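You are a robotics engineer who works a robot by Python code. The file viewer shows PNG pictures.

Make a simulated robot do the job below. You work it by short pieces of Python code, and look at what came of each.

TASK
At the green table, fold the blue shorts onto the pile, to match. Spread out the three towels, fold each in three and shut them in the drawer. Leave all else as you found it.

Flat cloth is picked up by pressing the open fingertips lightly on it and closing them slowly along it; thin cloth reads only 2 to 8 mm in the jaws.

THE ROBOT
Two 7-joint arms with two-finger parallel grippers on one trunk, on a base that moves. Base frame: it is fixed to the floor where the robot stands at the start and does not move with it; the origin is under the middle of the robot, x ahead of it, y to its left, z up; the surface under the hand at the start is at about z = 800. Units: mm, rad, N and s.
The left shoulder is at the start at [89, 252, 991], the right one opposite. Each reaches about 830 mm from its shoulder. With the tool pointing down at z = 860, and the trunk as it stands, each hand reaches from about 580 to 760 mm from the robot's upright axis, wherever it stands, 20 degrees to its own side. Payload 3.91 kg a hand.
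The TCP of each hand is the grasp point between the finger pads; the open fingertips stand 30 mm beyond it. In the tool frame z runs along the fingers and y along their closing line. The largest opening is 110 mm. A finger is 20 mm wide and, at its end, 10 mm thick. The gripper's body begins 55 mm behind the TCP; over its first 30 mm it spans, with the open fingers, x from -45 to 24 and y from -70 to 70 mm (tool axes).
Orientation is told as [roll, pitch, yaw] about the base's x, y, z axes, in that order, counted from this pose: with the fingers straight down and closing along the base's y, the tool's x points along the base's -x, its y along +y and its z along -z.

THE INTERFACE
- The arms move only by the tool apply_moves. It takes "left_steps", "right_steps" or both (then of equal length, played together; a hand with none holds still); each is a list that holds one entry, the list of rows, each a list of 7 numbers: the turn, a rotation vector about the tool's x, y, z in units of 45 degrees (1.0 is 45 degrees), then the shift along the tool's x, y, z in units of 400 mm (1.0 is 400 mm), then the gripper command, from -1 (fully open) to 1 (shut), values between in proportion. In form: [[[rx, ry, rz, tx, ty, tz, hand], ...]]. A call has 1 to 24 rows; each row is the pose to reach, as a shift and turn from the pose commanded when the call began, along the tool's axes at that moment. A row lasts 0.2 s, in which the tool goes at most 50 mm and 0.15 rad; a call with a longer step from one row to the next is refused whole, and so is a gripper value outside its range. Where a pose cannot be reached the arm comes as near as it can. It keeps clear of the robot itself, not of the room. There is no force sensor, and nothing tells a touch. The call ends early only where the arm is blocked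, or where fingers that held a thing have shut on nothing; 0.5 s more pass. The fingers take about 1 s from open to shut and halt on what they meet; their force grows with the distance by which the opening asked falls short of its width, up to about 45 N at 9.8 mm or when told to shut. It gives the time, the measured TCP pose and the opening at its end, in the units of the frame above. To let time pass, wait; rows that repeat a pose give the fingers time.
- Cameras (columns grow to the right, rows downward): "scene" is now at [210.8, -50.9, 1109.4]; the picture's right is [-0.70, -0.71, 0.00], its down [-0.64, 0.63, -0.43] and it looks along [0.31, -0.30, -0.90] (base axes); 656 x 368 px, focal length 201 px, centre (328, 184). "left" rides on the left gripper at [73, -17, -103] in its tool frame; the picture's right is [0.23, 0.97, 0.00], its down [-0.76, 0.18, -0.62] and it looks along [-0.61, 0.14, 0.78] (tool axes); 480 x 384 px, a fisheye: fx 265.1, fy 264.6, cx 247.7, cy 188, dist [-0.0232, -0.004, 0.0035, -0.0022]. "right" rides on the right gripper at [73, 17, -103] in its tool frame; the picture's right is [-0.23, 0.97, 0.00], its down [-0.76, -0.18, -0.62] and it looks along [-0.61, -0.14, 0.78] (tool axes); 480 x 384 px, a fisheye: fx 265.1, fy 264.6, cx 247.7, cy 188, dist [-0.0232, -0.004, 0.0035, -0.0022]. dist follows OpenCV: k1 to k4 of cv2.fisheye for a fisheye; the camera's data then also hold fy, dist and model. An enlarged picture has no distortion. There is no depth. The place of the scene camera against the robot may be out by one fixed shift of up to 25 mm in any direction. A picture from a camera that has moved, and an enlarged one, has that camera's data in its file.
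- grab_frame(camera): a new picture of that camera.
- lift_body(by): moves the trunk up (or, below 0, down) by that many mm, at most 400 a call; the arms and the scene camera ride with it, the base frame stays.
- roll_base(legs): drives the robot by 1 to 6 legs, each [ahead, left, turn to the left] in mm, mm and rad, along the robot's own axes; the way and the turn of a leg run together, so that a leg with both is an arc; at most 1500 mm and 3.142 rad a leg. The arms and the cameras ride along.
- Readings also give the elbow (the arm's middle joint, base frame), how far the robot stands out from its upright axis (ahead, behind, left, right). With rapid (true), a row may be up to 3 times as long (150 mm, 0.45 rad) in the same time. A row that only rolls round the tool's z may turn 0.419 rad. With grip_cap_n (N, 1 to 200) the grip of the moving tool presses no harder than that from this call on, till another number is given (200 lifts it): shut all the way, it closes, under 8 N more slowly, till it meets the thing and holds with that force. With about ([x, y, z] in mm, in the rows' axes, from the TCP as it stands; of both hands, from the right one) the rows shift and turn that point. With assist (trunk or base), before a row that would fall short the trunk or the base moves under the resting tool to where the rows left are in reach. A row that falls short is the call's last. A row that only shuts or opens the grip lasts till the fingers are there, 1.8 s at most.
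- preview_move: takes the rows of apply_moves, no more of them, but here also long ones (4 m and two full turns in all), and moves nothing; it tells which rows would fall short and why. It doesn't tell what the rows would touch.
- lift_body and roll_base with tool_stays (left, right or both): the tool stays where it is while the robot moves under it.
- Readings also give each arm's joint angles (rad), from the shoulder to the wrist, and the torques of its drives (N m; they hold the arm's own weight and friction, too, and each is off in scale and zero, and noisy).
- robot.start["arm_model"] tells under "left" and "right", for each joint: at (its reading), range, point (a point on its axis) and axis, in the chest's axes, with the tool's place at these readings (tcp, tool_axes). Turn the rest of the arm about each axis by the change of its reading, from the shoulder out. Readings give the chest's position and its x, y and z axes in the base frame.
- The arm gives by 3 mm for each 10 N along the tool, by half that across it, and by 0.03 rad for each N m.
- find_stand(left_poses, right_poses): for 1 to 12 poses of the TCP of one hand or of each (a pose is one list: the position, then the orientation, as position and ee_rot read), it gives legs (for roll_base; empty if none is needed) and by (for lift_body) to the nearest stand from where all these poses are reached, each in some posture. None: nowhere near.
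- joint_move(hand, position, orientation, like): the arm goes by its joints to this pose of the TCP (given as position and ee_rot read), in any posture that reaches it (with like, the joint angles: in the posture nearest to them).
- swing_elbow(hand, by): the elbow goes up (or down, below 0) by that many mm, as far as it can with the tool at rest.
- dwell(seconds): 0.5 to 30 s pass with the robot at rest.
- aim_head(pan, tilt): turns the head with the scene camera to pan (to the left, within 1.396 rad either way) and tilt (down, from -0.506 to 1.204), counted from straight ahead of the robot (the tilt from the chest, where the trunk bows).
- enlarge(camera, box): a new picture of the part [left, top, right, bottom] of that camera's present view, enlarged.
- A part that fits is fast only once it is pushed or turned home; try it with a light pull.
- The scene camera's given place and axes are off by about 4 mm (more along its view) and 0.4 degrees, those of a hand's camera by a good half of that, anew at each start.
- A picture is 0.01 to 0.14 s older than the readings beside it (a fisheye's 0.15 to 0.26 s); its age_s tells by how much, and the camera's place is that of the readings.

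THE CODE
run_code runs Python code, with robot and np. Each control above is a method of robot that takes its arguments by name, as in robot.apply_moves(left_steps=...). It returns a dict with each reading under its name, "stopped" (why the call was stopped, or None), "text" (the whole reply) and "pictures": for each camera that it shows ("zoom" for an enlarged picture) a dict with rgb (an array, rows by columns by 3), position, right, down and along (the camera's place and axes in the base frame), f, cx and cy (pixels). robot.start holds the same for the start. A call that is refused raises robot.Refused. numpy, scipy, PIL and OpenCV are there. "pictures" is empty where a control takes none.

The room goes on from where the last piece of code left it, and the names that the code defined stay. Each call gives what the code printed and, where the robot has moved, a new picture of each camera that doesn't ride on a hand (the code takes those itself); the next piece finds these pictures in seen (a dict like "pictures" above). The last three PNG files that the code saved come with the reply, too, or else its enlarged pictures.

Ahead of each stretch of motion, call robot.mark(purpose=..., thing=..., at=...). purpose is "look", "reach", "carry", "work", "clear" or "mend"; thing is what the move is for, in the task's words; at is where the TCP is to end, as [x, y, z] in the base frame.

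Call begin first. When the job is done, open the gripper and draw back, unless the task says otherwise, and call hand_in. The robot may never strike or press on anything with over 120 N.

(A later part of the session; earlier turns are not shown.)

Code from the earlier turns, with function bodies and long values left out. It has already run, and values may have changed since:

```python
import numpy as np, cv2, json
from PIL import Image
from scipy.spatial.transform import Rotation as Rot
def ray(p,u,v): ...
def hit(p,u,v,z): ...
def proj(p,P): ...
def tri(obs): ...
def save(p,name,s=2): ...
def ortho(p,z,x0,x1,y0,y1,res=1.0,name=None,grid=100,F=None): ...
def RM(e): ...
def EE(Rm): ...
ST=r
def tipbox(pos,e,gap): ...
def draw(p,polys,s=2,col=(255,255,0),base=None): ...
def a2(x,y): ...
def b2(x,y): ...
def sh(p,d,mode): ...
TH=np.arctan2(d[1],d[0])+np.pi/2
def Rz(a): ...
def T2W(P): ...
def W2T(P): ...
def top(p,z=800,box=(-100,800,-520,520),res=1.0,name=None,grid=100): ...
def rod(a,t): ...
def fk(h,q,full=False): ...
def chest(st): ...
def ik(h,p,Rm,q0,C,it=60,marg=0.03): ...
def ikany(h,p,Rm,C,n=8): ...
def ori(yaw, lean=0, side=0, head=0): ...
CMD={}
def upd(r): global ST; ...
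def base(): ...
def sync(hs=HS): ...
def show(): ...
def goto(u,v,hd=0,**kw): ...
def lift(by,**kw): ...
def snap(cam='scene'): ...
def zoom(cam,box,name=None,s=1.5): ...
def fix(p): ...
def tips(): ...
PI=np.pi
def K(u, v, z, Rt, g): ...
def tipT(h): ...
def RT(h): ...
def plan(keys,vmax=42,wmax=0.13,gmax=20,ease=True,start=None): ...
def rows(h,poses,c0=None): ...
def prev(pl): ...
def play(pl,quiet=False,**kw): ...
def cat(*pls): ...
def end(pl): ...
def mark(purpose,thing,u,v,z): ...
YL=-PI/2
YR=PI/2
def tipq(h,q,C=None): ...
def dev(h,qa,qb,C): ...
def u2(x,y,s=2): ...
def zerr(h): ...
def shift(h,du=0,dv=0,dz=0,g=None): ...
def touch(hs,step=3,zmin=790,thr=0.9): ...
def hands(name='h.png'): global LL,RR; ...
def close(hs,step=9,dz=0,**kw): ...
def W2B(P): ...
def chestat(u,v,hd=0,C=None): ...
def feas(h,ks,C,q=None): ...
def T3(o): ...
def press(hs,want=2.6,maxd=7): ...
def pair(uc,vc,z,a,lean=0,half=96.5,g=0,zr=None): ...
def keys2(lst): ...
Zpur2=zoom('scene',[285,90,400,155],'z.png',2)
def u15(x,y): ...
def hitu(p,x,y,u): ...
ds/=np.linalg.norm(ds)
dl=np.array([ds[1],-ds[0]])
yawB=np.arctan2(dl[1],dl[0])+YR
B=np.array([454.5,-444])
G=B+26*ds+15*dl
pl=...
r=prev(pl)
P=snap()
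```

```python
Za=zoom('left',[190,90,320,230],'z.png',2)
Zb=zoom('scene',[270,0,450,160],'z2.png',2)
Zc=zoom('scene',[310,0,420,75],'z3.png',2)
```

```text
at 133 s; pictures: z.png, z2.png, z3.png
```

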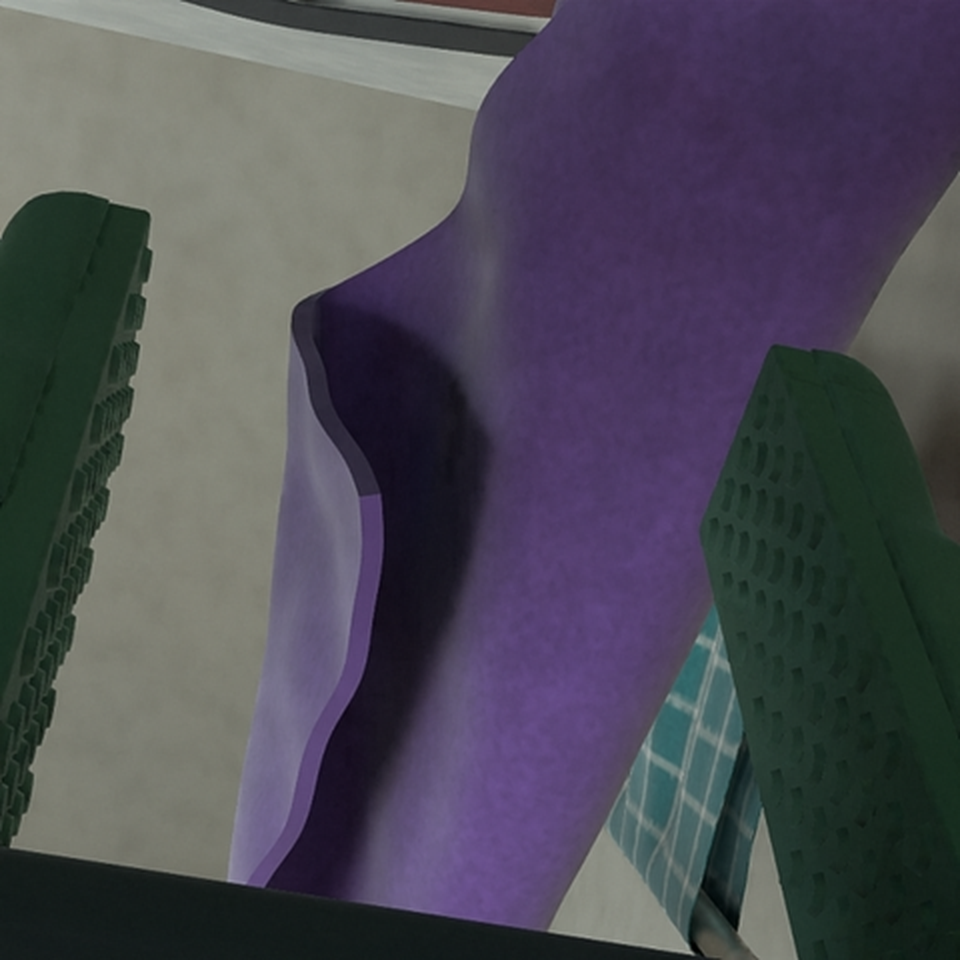

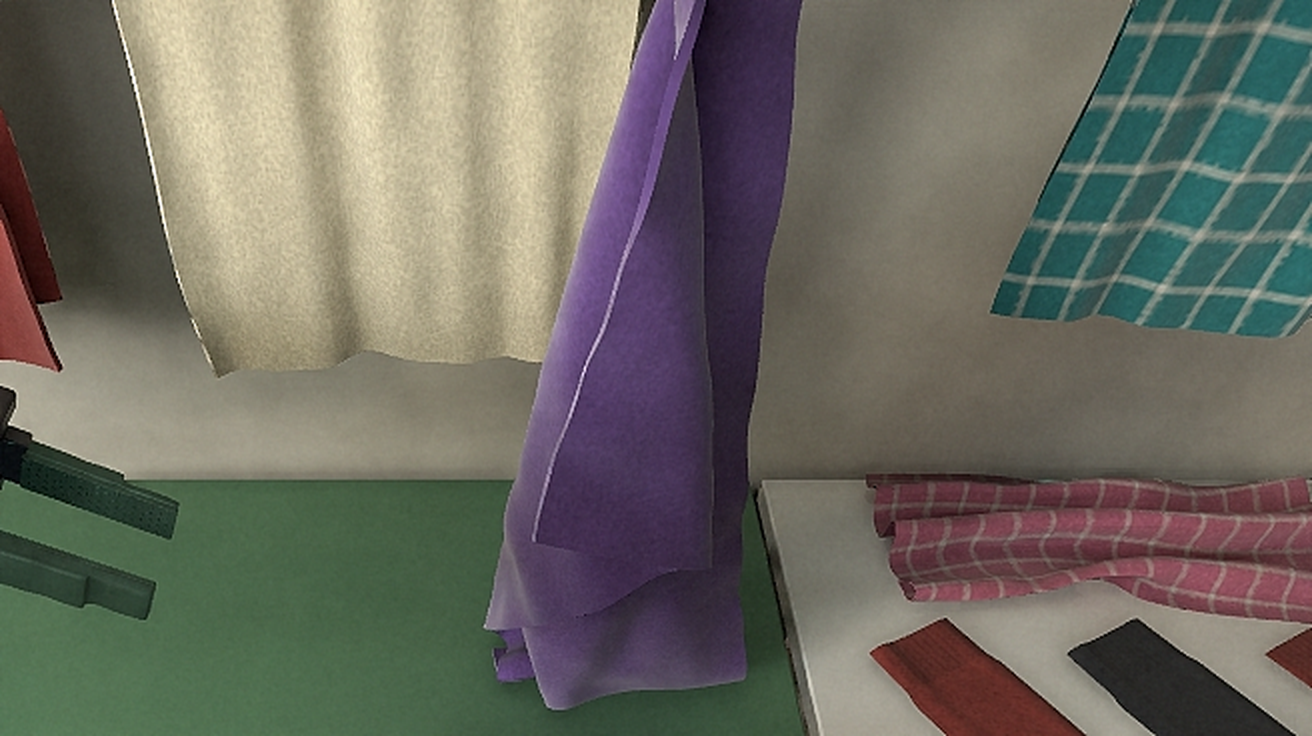

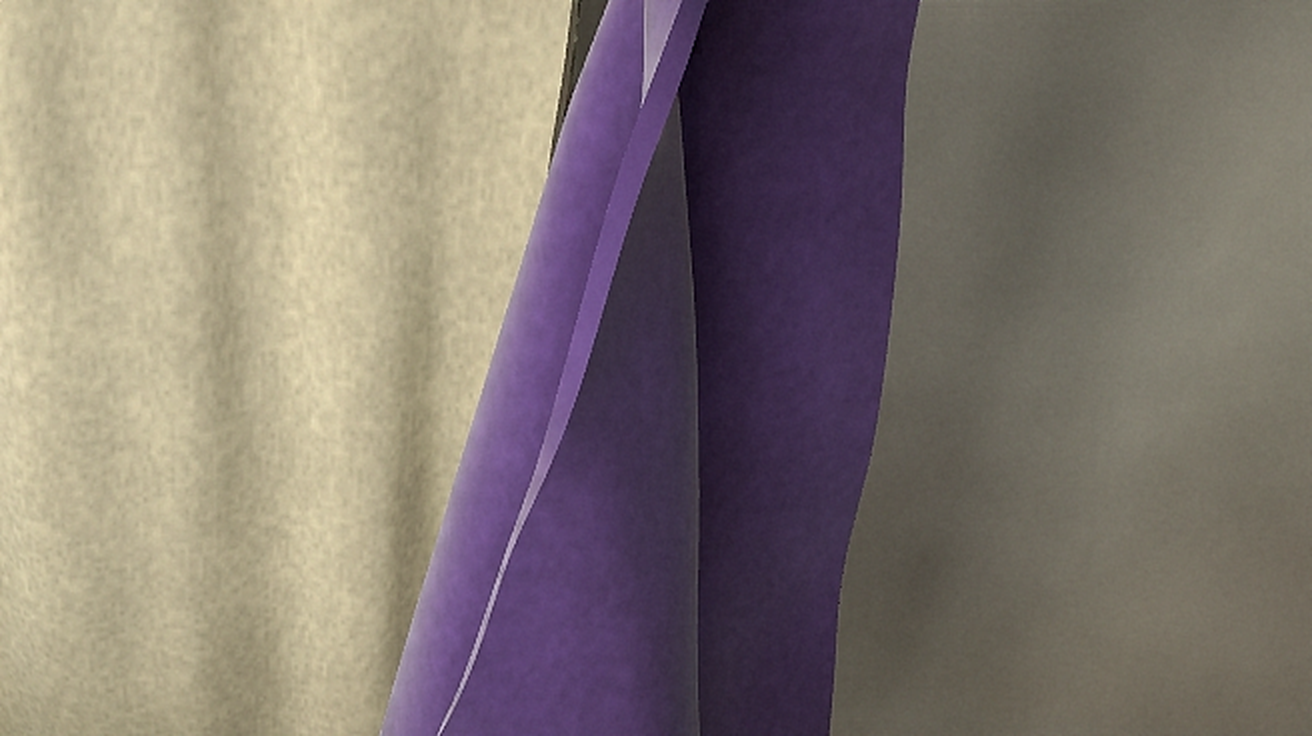

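```python
def curve_tri(pa,pt,pb,poly):
    best=None; poly=np.array(poly,float)
    for a,b in zip(poly[:-1],poly[1:]):
        for t in np.linspace(0,1,30):
            X,e=tri([(pa,*u2(*pt)),(pb,*u2(*(a+(b-a)*t)))])
            if best is None or e[0]<best[1][0]: best=(X,e)
    return W2T(best[0]).round(1),best[1]
print('A',T3([(Za,*u2(370,495)),(Zb,*u2(534,541))]))
print('long edge bend',T3([(Za,*u2(305,305)),(Zb,*u2(711,568))]))
se=[(370,495),(373,560),(360,660),(320,740),(295,830),(255,885)]
for pt in[(545,490),(560,440),(585,375),(610,310)]: print('short edge',curve_tri(Zb,pt,Za,se))
print('inner fold',curve_tri(Za,(485,300),Zb,[(487,628),(505,530),(540,380),(600,180)]))
print('cam',W2T(Za['position']))
```

```text
A (array([ 383.8, -251.1, 1008.9]), [9.4, 9.4])
long edge bend (array([ 374.8, -345.3,  983.1]), [2.9, 2.9])
short edge (array([ 391.6, -257.5, 1021.7]), [0.1, 0.1])
short edge (array([ 395.3, -263.9, 1046.5]), [0.0, 0.0])
short edge (array([ 391. , -273.3, 1081.1]), [0.0, 0.0])
short edge (array([ 384.1, -281.3, 1112.4]), [0.3, 0.3])
inner fold (array([ 402.3, -234.9,  973.9]), [0.4, 0.4])
cam [358.85297138  92.54250632 985.3       ]
at 133 s; pictures: none, as the robot has not moved
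```

```python
Za=zoom('left',[190,90,320,230],'z.png',2)
Zb=zoom('scene',[290,60,400,160])
im=draw(Zb,tips()[:2],2)
# epipolar line of the left camera's corner
d=ray(Za,*u2(370,495)); pts=np.array([Za['position']+d*t for t in(300,400)]); im=draw(Zb,[pts],2,base=im)
Image.fromarray(im).save('z2.png')
Zt=zoom('scene',[195,85,275,145]); Image.fromarray(draw(Zt,tips()[:2],2)).save('z3.png')
```

```text
at 136 s; pictures: z.png, z2.png, z3.png
```

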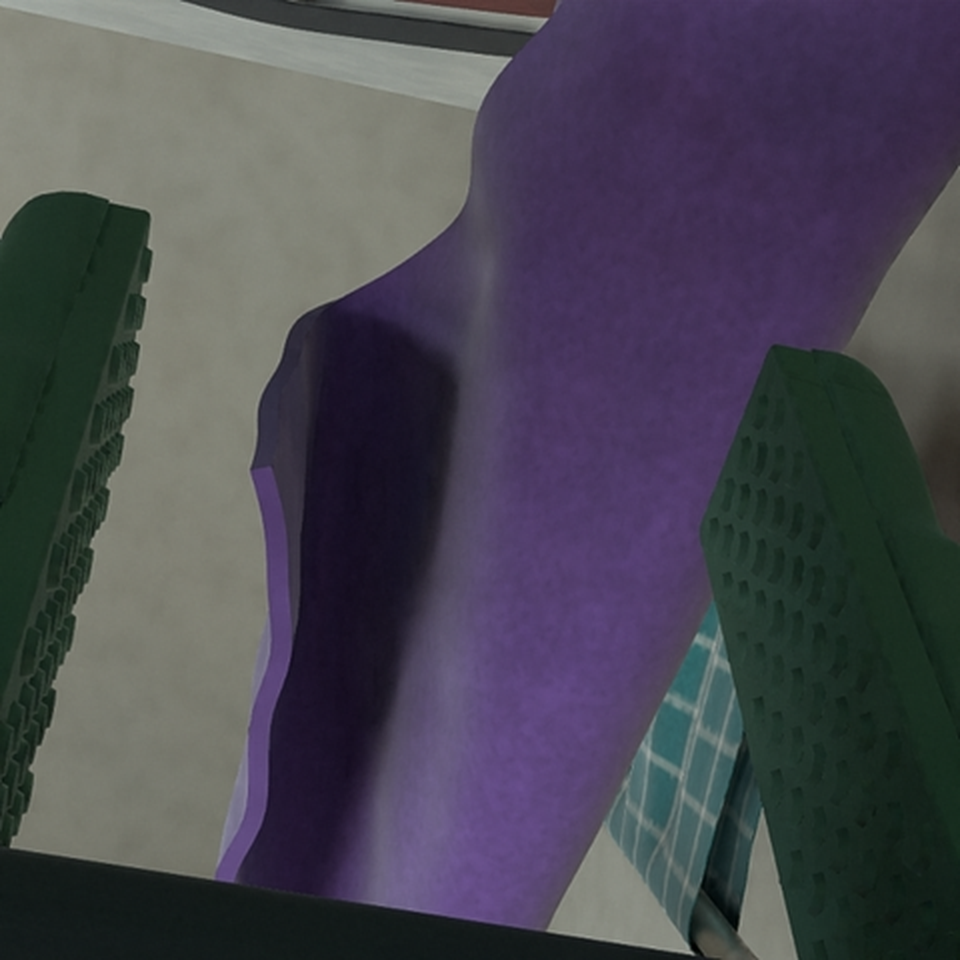

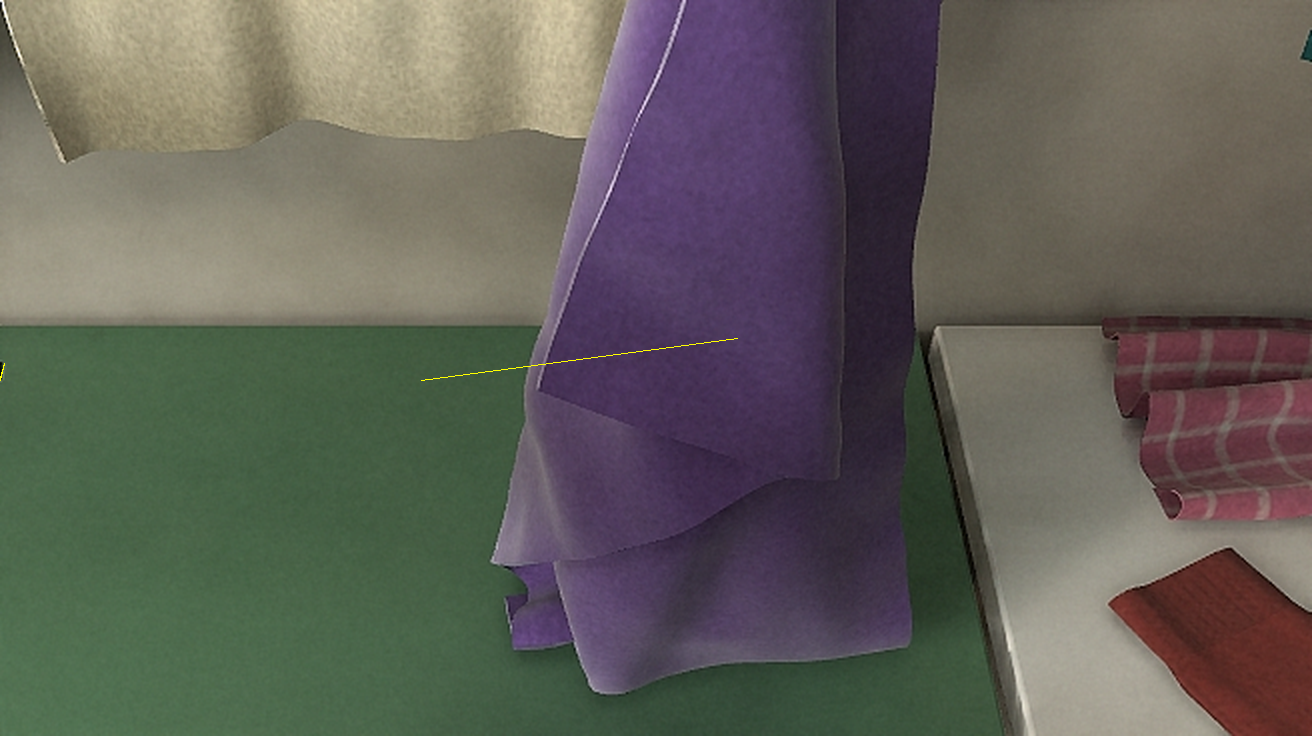

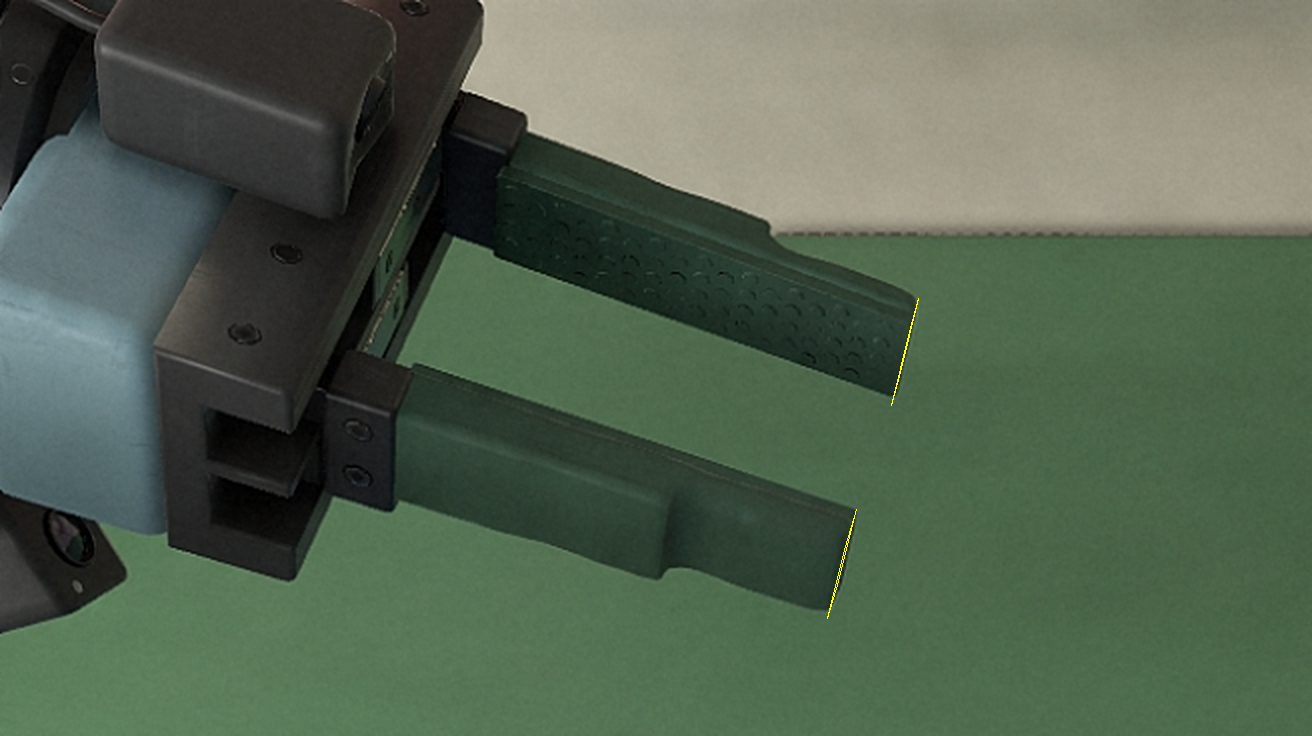

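```python
upd(robot.dwell(seconds=4))
Za=zoom('left',[190,90,320,230]); Zb=zoom('scene',[290,60,400,160],'z2.png',2)
Za2=zoom('left',[190,90,320,230])
Image.fromarray(np.hstack([draw(Za,[],2),draw(Za2,[],2)])).save('z.png')
```

```text
at 141 s; pictures: scene, z2.png, z.png
```

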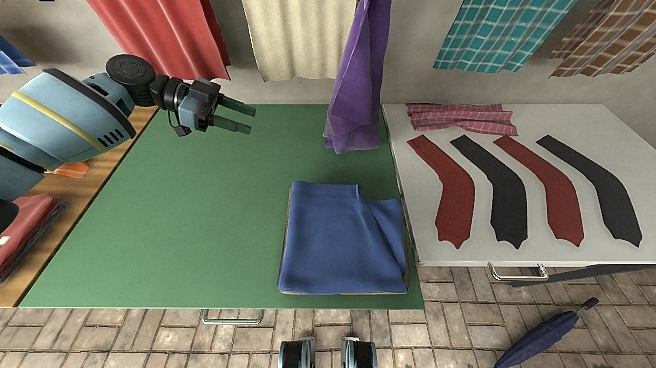

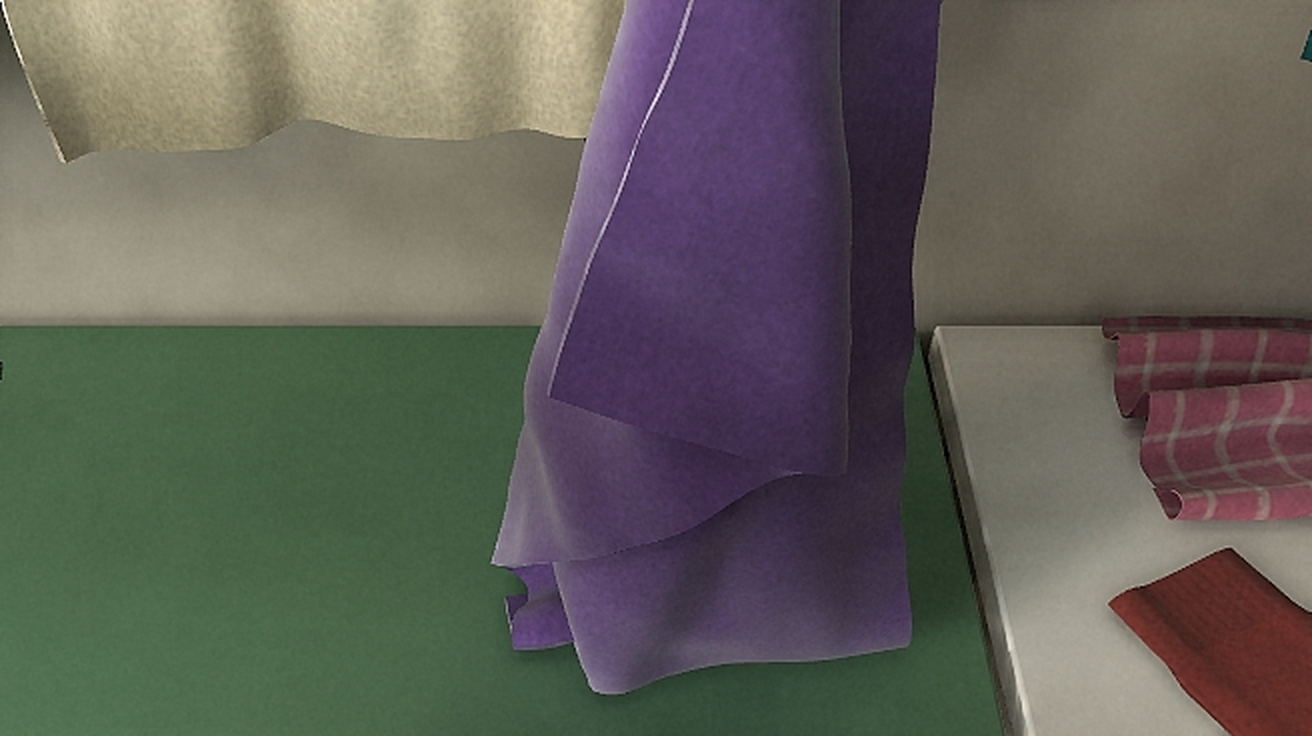

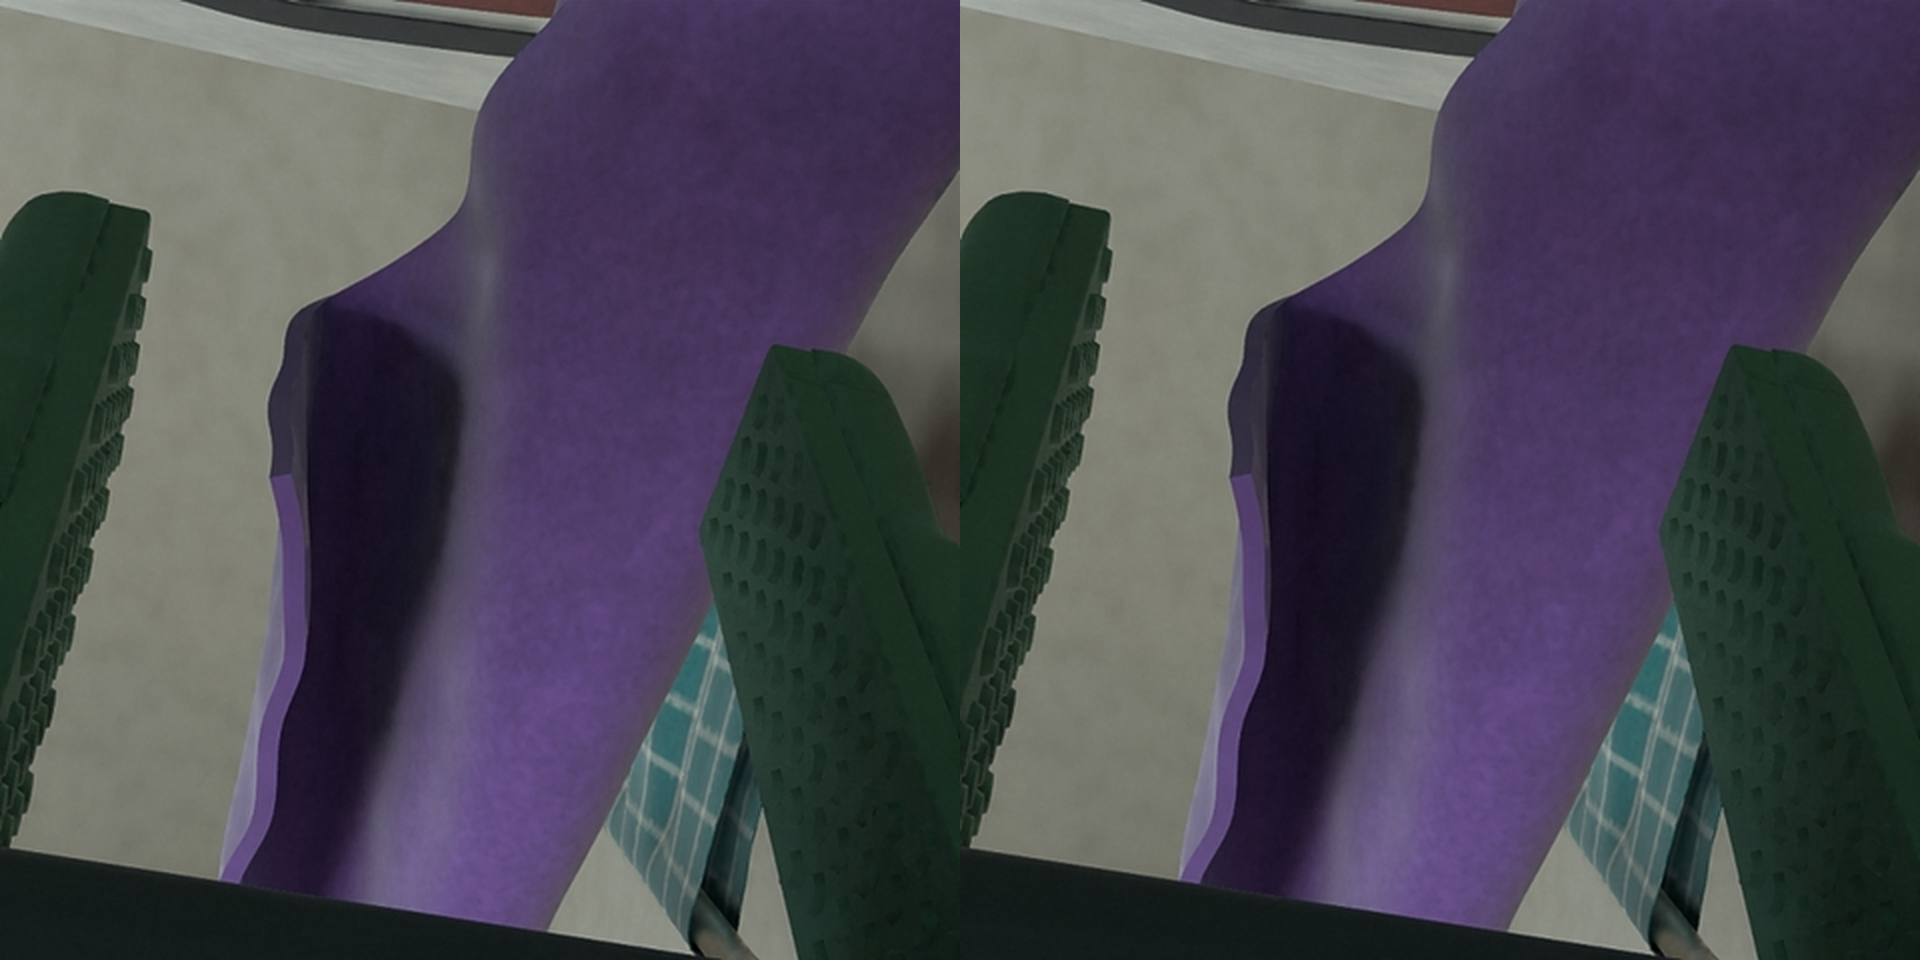

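```python
A,e=T3([(Za,*u2(281,476)),(Zb,*u2(549,398))]); print(A,e)
se=[(281,476),(295,560),(296,660),(268,730),(265,810),(232,882)]
for pt in[(565,335),(590,258),(622,185)]: print('short edge',curve_tri(Zb,pt,Za,se))
print('bend',T3([(Za,*u2(300,315)),(Zb,*u2(845,473))]))
es=np.array([0,-0.26,0.966]); el=np.array([0,-0.966,-0.26])
Gt=A+22*es+23*el; Gt[0]=A[0]+3; print(Gt)
Ro=ori(YL,0,-1.31)
mark('reach','purple towel',*Gt)
pl=plan({'left':[K(*(Gt-70*el),Ro,34),K(*Gt,Ro,34)]},vmax=26)
r=prev(pl)
if r['text']=='every row is in reach': play(pl)
Za=zoom('left',[170,70,340,230],'z.png',2); Zb=zoom('scene',[290,60,400,160],'z2.png',2)
```

```text
[ 371.5 -245.2 1015.8] [0.5, 0.5]
short edge (array([ 377.7, -249.8, 1034.1]), [0.1, 0.1])
short edge (array([ 381. , -256.6, 1057.4]), [0.0, 0.0])
short edge (array([ 380.5, -264.6, 1079.5]), [0.1, 0.1])
bend (array([ 372.8, -341.9,  984.6]), [1.2, 1.2])
[ 374.5   -273.138 1031.072]
11 rows: every row is in reach
t 143.7 base T [-201. -238.] 0.001 stopped None
  left tip T [ 375.  -272.5 1030.7] err [ 0.6  0.6 -0.3] rot err 0.002 gap 34.0 elbow [ 142.  141. 1071.] q [ 1.61  0.47 -1.22  1.35  2.34 -0.84 -1.19]
  right tip T [ 418.7 -320.2 1230. ] err [-1.4 -0.4 -0. ] rot err 0.006 gap 4.8 elbow [ 140. -556. 1323.] q [ 2.45  0.29 -1.54  1.26  1.54 -1.58 -0.61]
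at 144 s; pictures: scene, z.png, z2.png
```

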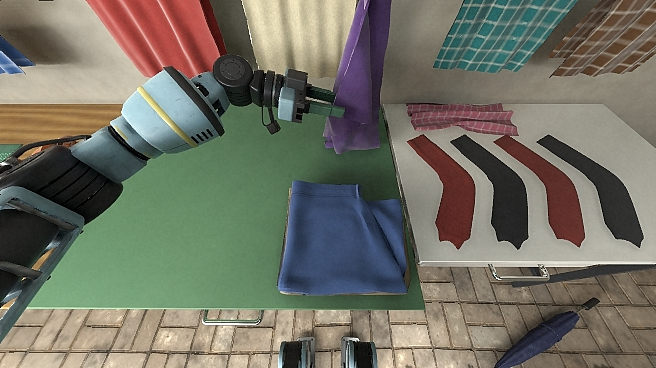

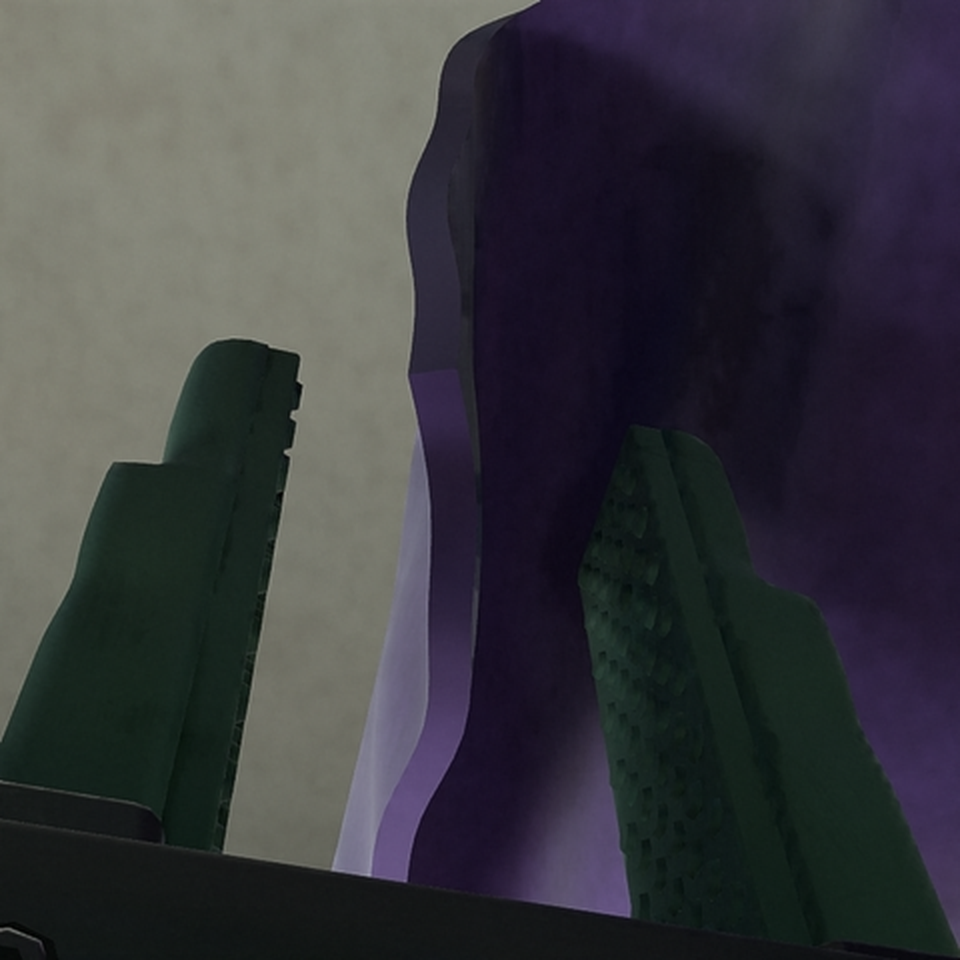

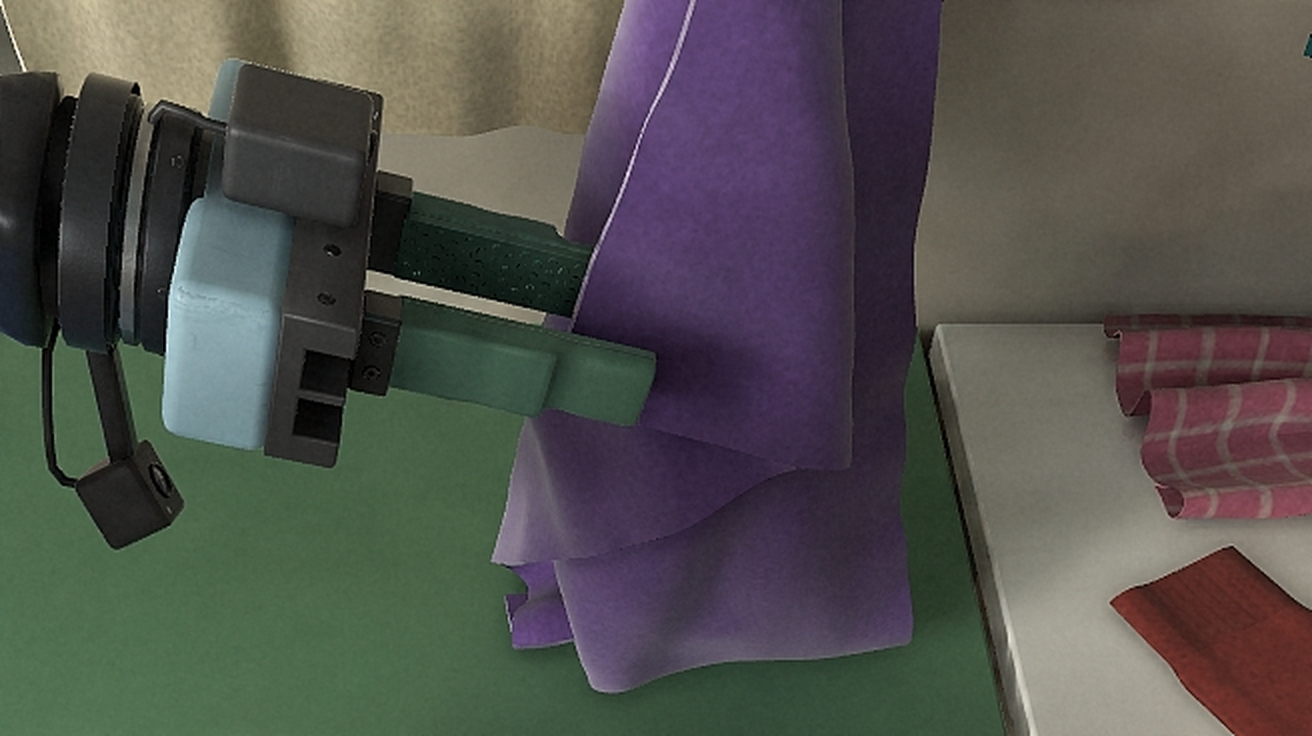

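```python
play({'left':[shift('left',g=0)]},quiet=True); print('gap',ST['left_finger_gap'])
if ST['left_finger_gap']>1:
    mark('work','purple towel',420,-112,1305)
    lift(70)
    c=np.array([420,-320,1300.]); ks=[]
    for a,du in[(0.55,-35),(0.95,-20),(1.3,-6),(PI/2,0)]:
        ks.append(K(*(c+[du,206*np.sin(a),-206*np.cos(a)]),ori(YL,0.5*(a-0.25)/1.32,-(PI/2-a)),0))
    pl=plan({'left':ks,'right':[K(*c,ori(YR,0.5),0)]*4},vmax=34)
    r=prev(pl)
    if r['text']=='every row is in reach': play(pl)
r=upd(robot.aim_head(pan=0,tilt=0.75))
P=snap(); save(P,'scene.png'); hands()
```

```text
gap 3.0
chest [55.5, -369.1, 1254.2] [0.9231, -0.3448, -0.1703] None
13 rows: every row is in reach
t 149.0 base T [-201. -238.] 0.001 stopped None
  left tip T [ 419.4 -113.9 1302.7] err [-0.7  0.3  2.7] rot err 0.005 gap 3.0 elbow [ 130.   66. 1324.] q [ 1.92  0.23 -1.02  1.1   1.06 -1.82 -0.85]
  right tip T [ 418.2 -320.1 1303.6] err [-1.8 -0.1  3.6] rot err 0.002 gap 4.8 elbow [ 130. -508. 1333.] q [ 1.95  0.13 -1.05  1.03  1.06 -1.8  -0.81]
at 151 s; pictures: scene, scene.png, h.png
```

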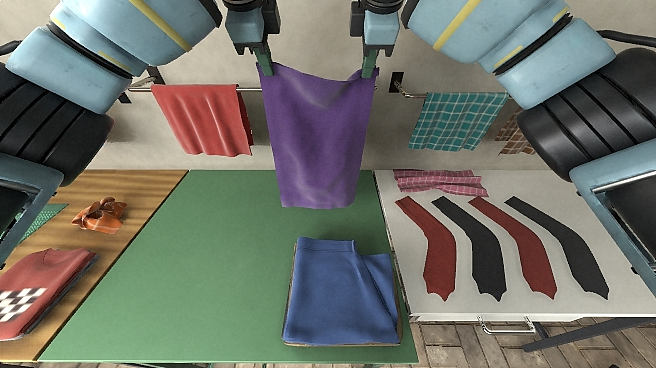

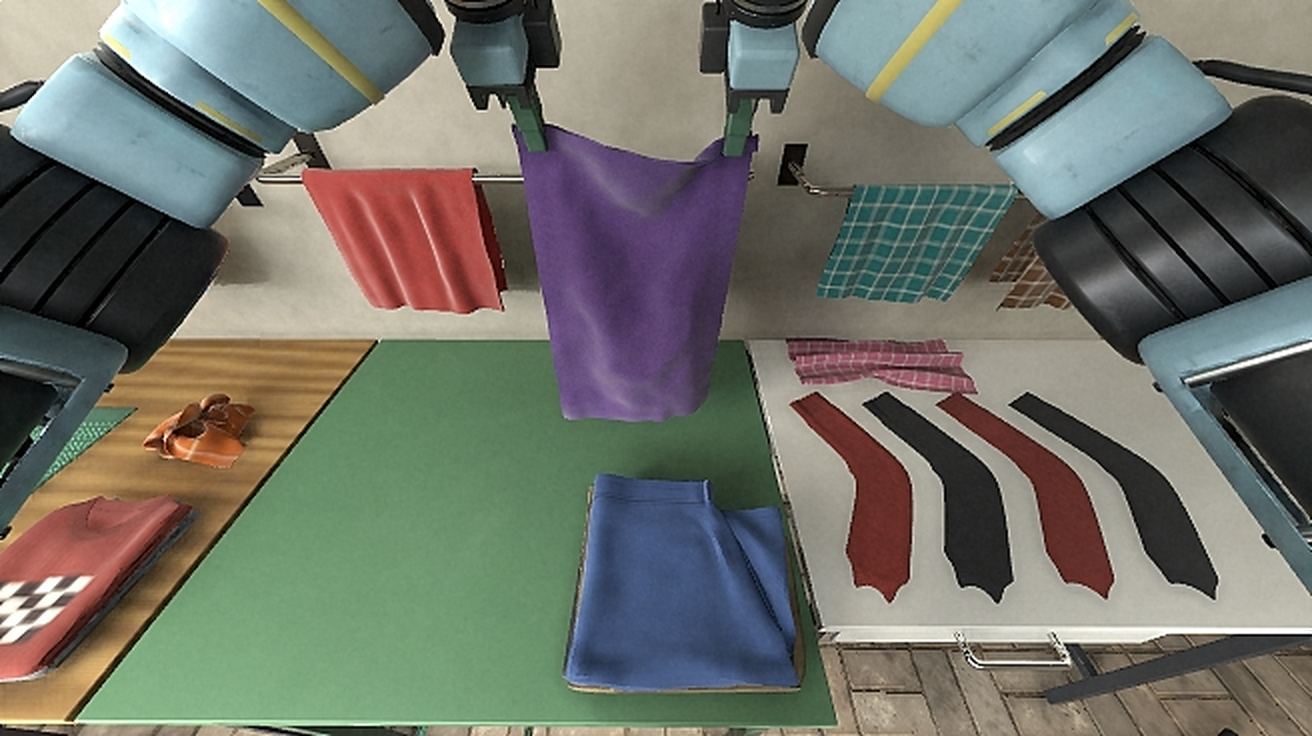

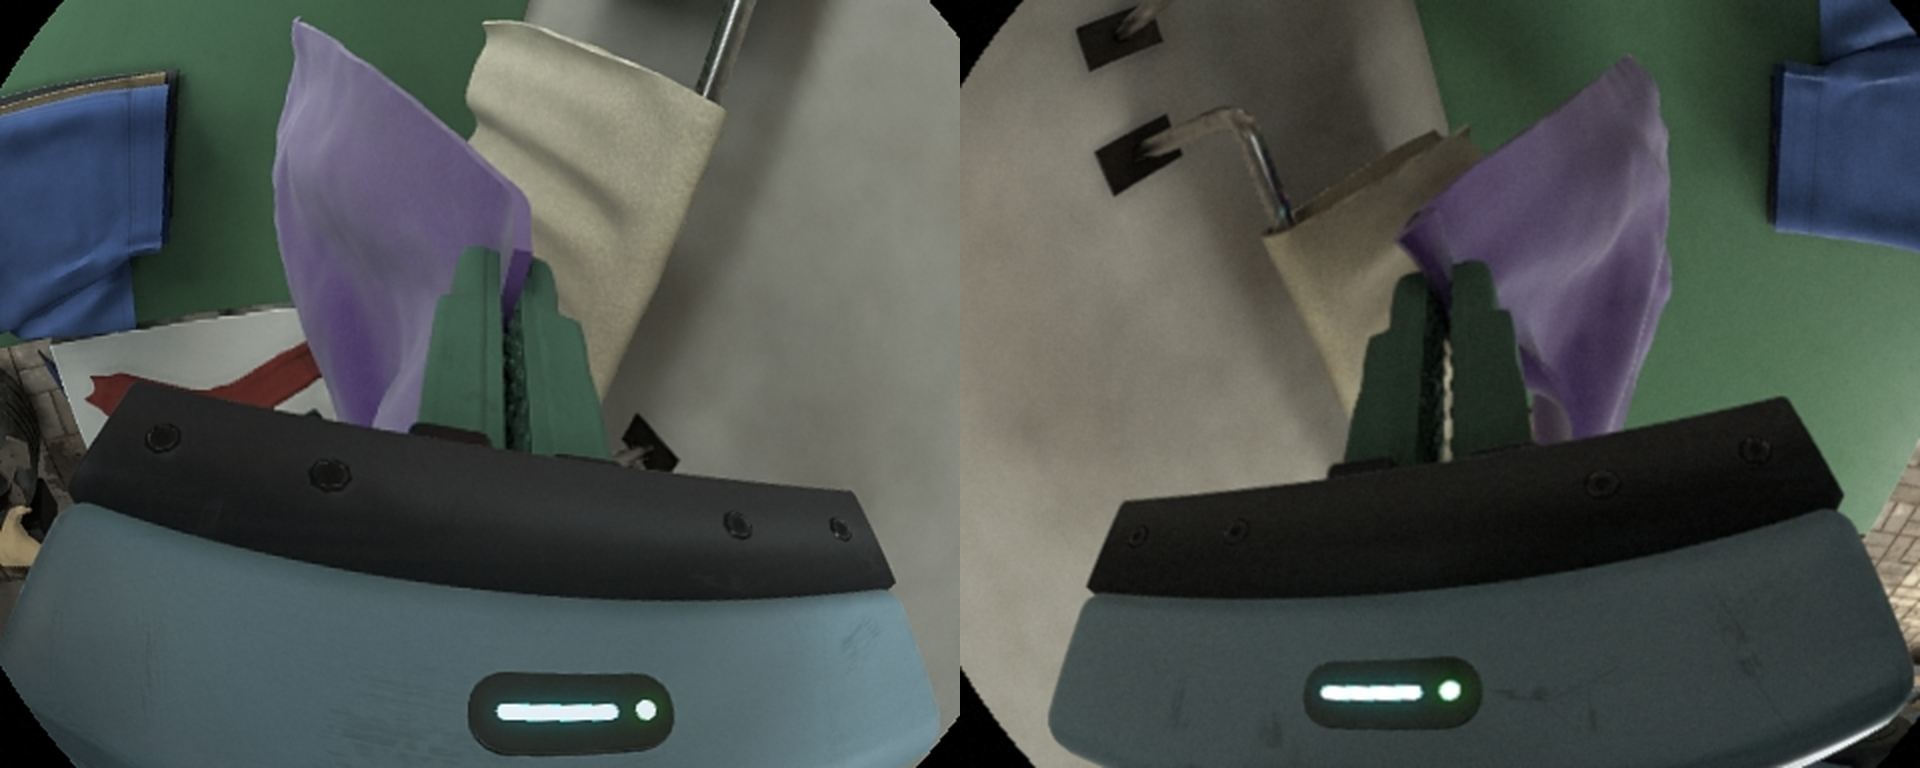

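```python
print('BL',T3([(P,*u2(563,418)),(LL,*u2(296,20))]),'BR',T3([(P,*u2(700,411)),(RR,*u2(1629-960,56))]))
mark('carry','purple towel',520,190,1295)
goto(-215,255)
def two(uc,vc,z,half,lean=0,g=0,side=0,yaw=0): return K(uc,vc+half,z,ori(YL+yaw,lean,-side),g),K(uc,vc-half,z,ori(YR-yaw,lean,side),g)
pl=plan(keys2([two(525,295,1300,108,0.8)]),vmax=25)
r=prev(pl)
if r['text']=='every row is in reach': play(pl)
P=snap(); save(P,'scene.png'); hands()
```

```text
BL (array([426.5, -65.3, 841.5]), [0.0, 0.0]) BR (array([ 465.9, -327.2,  815.2]), [1.5, 1.5])
leg [-14. 493.] -0.001 took 9.6 stopped in leg 1: the robot was blocked (the scanner: something stands in the base's way); the commanded pose is now the measured one
6 rows: every row is in reach
t 161.6 base T [-222.  258.] -0.001 stopped None
  left tip T [ 524.8  403.3 1300.4] err [-0.2  0.2  0.4] rot err 0.004 gap 2.8 elbow [ 120.  529. 1319.] q [ 1.9   0.14 -1.06  0.75  0.86 -1.36 -1.05]
  right tip T [ 524.6  186.9 1300.5] err [-0.5 -0.2  0.4] rot err 0.006 gap 4.8 elbow [ 111.   56. 1338.] q [ 1.96 -0.07 -1.1   0.51  0.86 -1.29 -1.03]
at 162 s; pictures: scene, scene.png, h.png
```

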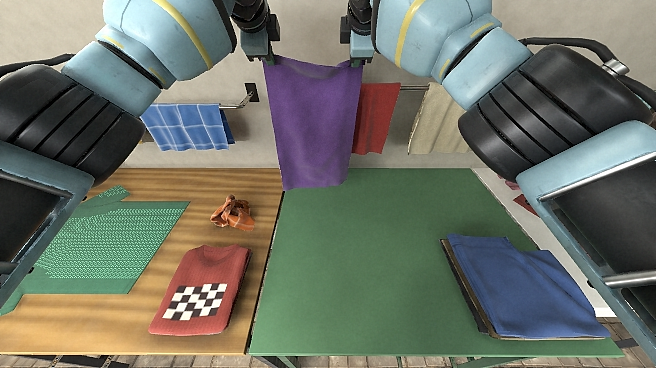

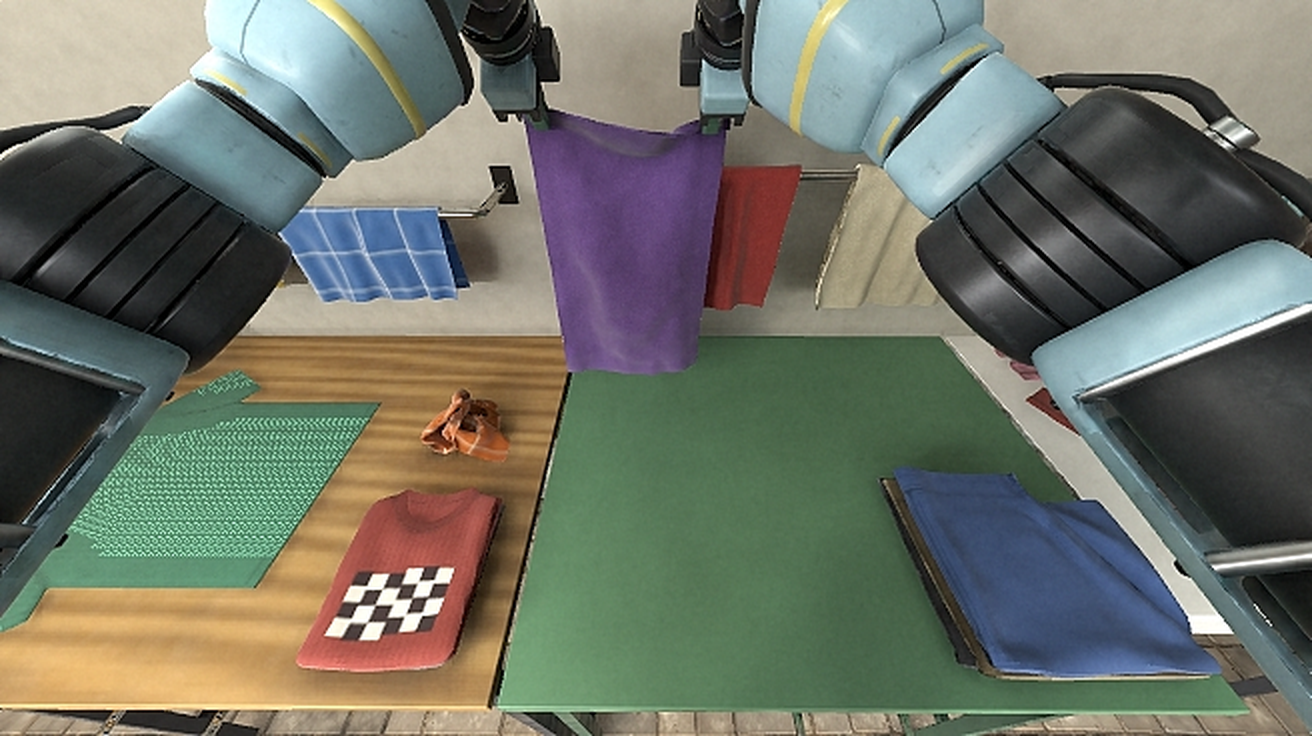

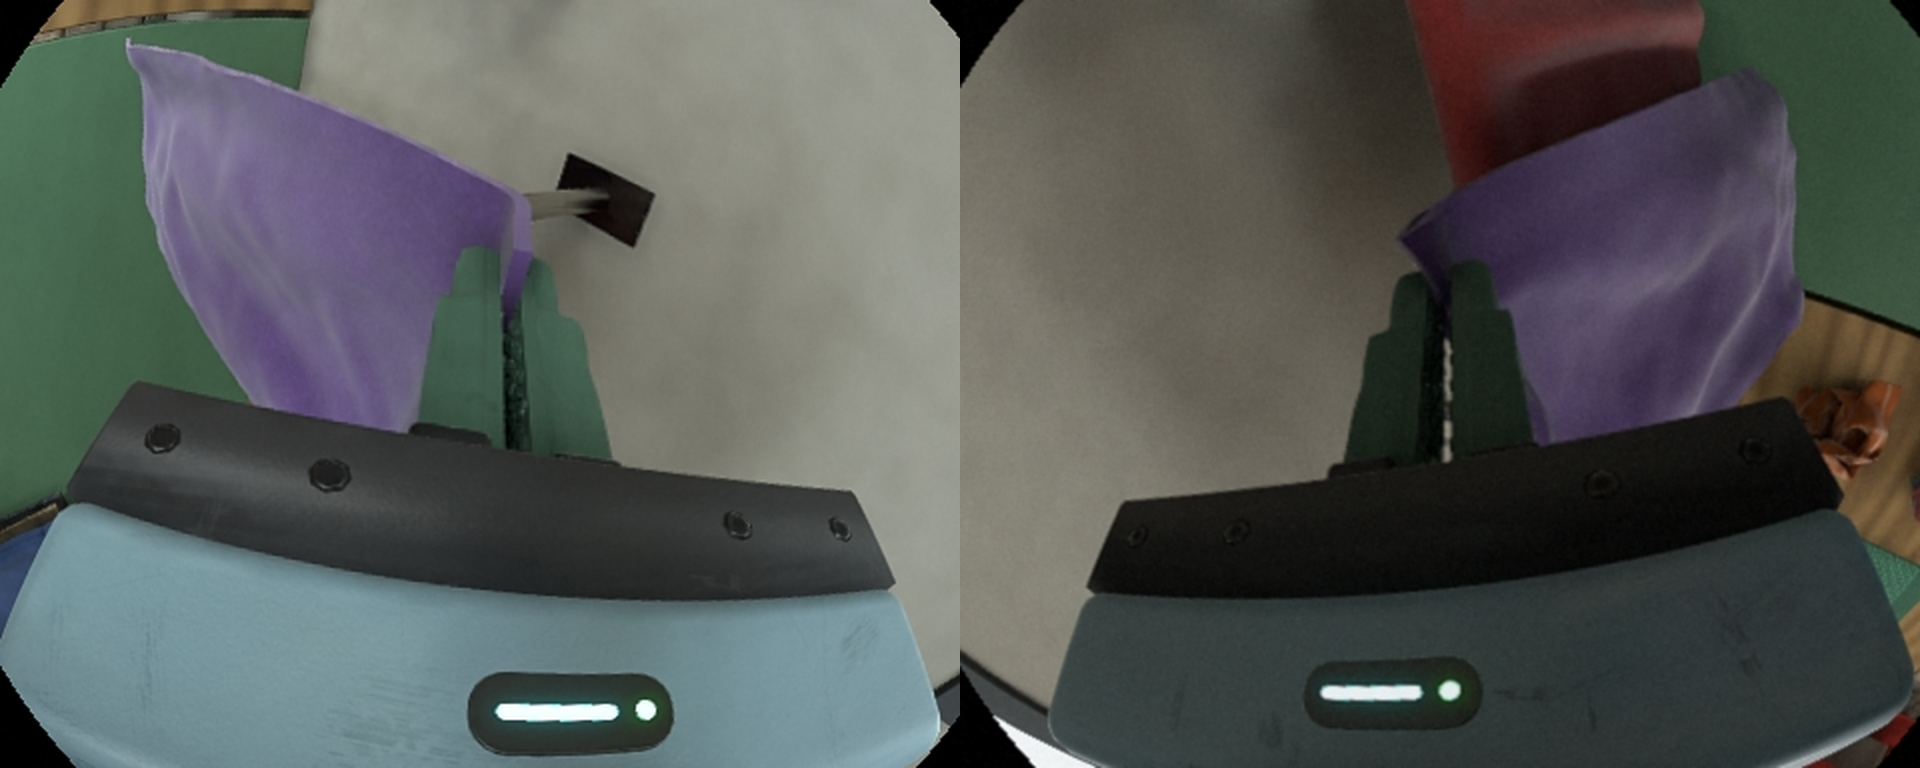

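```python
CH={1003:(74.9,0.6317),1079:(57.0,0.5556),1181:(35.2,0.4021),1254:(None,0.1711)}
b=base(); print(W2B(ST['chest position']))
CH[1254]=(W2B(ST['chest position'])[0],0.1711)
def chestz(u,v,z,hd=0):
    zs=sorted(CH); x=np.interp(z,zs,[CH[k][0] for k in zs]); pt=np.interp(z,zs,[CH[k][1] for k in zs]); Rr=Rz(TH+hd)
    return (T2W([u,v,z])+Rr@np.array([x,0,0]),Rr@Rot.from_euler('y',pt).as_matrix())
QN=np.array([2.0,0.4,-1.6,1.2,1.5,-1.5,-0.7])
for z in(1003,1079,1130):
  for st in[(-222,258,0),(-190,200,0.1)]:
    C=chestz(st[0],st[1],z,st[2]); print(z,st)
    for h,i in(('left',0),('right',1)): feas(h,[two(478,290,800,110)[i]],C,QN)
for z in(1079,1130,1181):
    C=chestz(-350,258,z); print(z)
    for h,i in(('left',0),('right',1)): feas(h,[two(28,290,800,110)[i],two(45,290,815,110,0.3)[i],two(320,290,815,110,-0.1)[i]],C,QN)
```

```text
[  -4.85819837   -1.28370893 1254.3       ]
1003 (-222, 258, 0)
    left [478. 400. 800.] 0.0 0.0 [ 2.23  0.17 -1.52  0.73  1.55 -1.63 -1.01]
    right [478. 180. 800.] 0.2 0.0 [ 2.24 -0.03 -1.52  0.52  1.54 -1.63 -1.02]
1003 (-190, 200, 0.1)
    left [478. 400. 800.] 0.1 0.0 [ 2.23  0.22 -1.52  0.87  1.55 -1.63 -1.02]
    right [478. 180. 800.] 0.1 0.0 [ 2.22  0.18 -1.51  0.96  1.55 -1.64 -0.69]
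1079 (-222, 258, 0)
    left [478. 400. 800.] 0.1 0.0 [ 2.05  0.04 -1.56  0.45  1.53 -1.5  -1.16]
    right [478. 180. 800.] 7.4 0.01 [ 2.05 -0.22 -1.55  0.1   1.53 -1.49 -1.25]
1079 (-190, 200, 0.1)
    left [478. 400. 800.] 0.0 0.0 [ 2.05  0.13 -1.57  0.67  1.53 -1.5  -1.13]
    right [478. 180. 800.] 0.1 0.0 [ 2.04  0.11 -1.57  0.8   1.52 -1.51 -0.78]
1130 (-222, 258, 0)
    left [478. 400. 800.] 8.4 0.018 [ 1.89 -0.03 -1.57  0.3   1.52 -1.4  -1.24]
    right [478. 180. 800.] 18.3 0.038 [ 1.89 -0.12 -1.57  0.3   1.5  -1.39 -1.15]
1130 (-190, 200, 0.1)
    left [478. 400. 800.] 0.1 0.0 [ 1.89 -0.01 -1.59  0.37  1.53 -1.42 -1.29]
    right [478. 180. 800.] 0.1 0.0 [ 1.89  0.02 -1.6   0.6   1.51 -1.42 -0.89]
1079
    left [ 28. 400. 800.] 169.1 0.35 [ 2.4   0.04 -2.38  1.2   2.38 -1.3  -0.8 ]
    left [ 45. 400. 815.] 201.5 0.425 [ 2.4   0.02 -2.26  1.2   2.09 -1.28 -0.59]
    left [320. 400. 815.] 0.1 0.0 [ 2.24  0.07 -2.17  0.61  2.17 -1.43 -1.13]
    right [ 28. 180. 800.] 149.7 0.311 [ 2.33 -0.05 -2.17  1.2   2.19 -1.37 -0.55]
    right [ 45. 180. 815.] 179.3 0.378 [ 2.41 -0.17 -2.23  1.2   2.06 -1.28 -0.38]
    right [320. 180. 815.] 0.2 0.0 [ 2.13 -0.18 -2.14  0.23  2.16 -1.55 -1.2 ]
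1130
    left [ 28. 400. 800.] 153.6 0.324 [ 2.21  0.04 -2.43  1.2   2.32 -1.17 -0.79]
    left [ 45. 400. 815.] 188.8 0.396 [ 2.25 -0.03 -2.43  1.2   2.12 -1.07 -0.59]
    left [320. 400. 815.] 0.6 0.001 [ 1.97 -0.1  -2.27  0.19  2.27 -1.47 -1.32]
    right [ 28. 180. 800.] 0.0 0.0 [ 1.88  0.49 -1.72  2.09  1.33 -1.45  0.06]
    right [ 45. 180. 815.] 0.0 0.0 [ 1.93  0.48 -1.79  2.25  1.02 -1.49  0.26]
    right [320. 180. 815.] 12.9 0.027 [ 1.93 -0.08 -1.64  0.39  1.62 -1.49 -1.1 ]
1181
    left [ 28. 400. 800.] 0.0 0.0 [ 1.74  0.67 -1.81  2.08  1.21 -1.34 -0.09]
    left [ 45. 400. 815.] 0.0 0.0 [ 1.75  0.68 -1.87  2.25  0.85 -1.38  0.13]
    left [320. 400. 815.] 18.1 0.038 [ 1.78  0.05 -1.67  0.45  1.62 -1.4  -1.17]
    right [ 28. 180. 800.] 0.2 0.0 [ 1.74  0.47 -1.81  1.99  1.24 -1.35  0.01]
    right [ 45. 180. 815.] 0.0 0.0 [ 1.78  0.46 -1.88  2.15  0.9  -1.41  0.24]
    right [320. 180. 815.] 37.6 0.078 [ 1.78  0.06 -1.64  0.67  1.54 -1.38 -0.95]
at 162 s; pictures: none, as the robot has not moved
```

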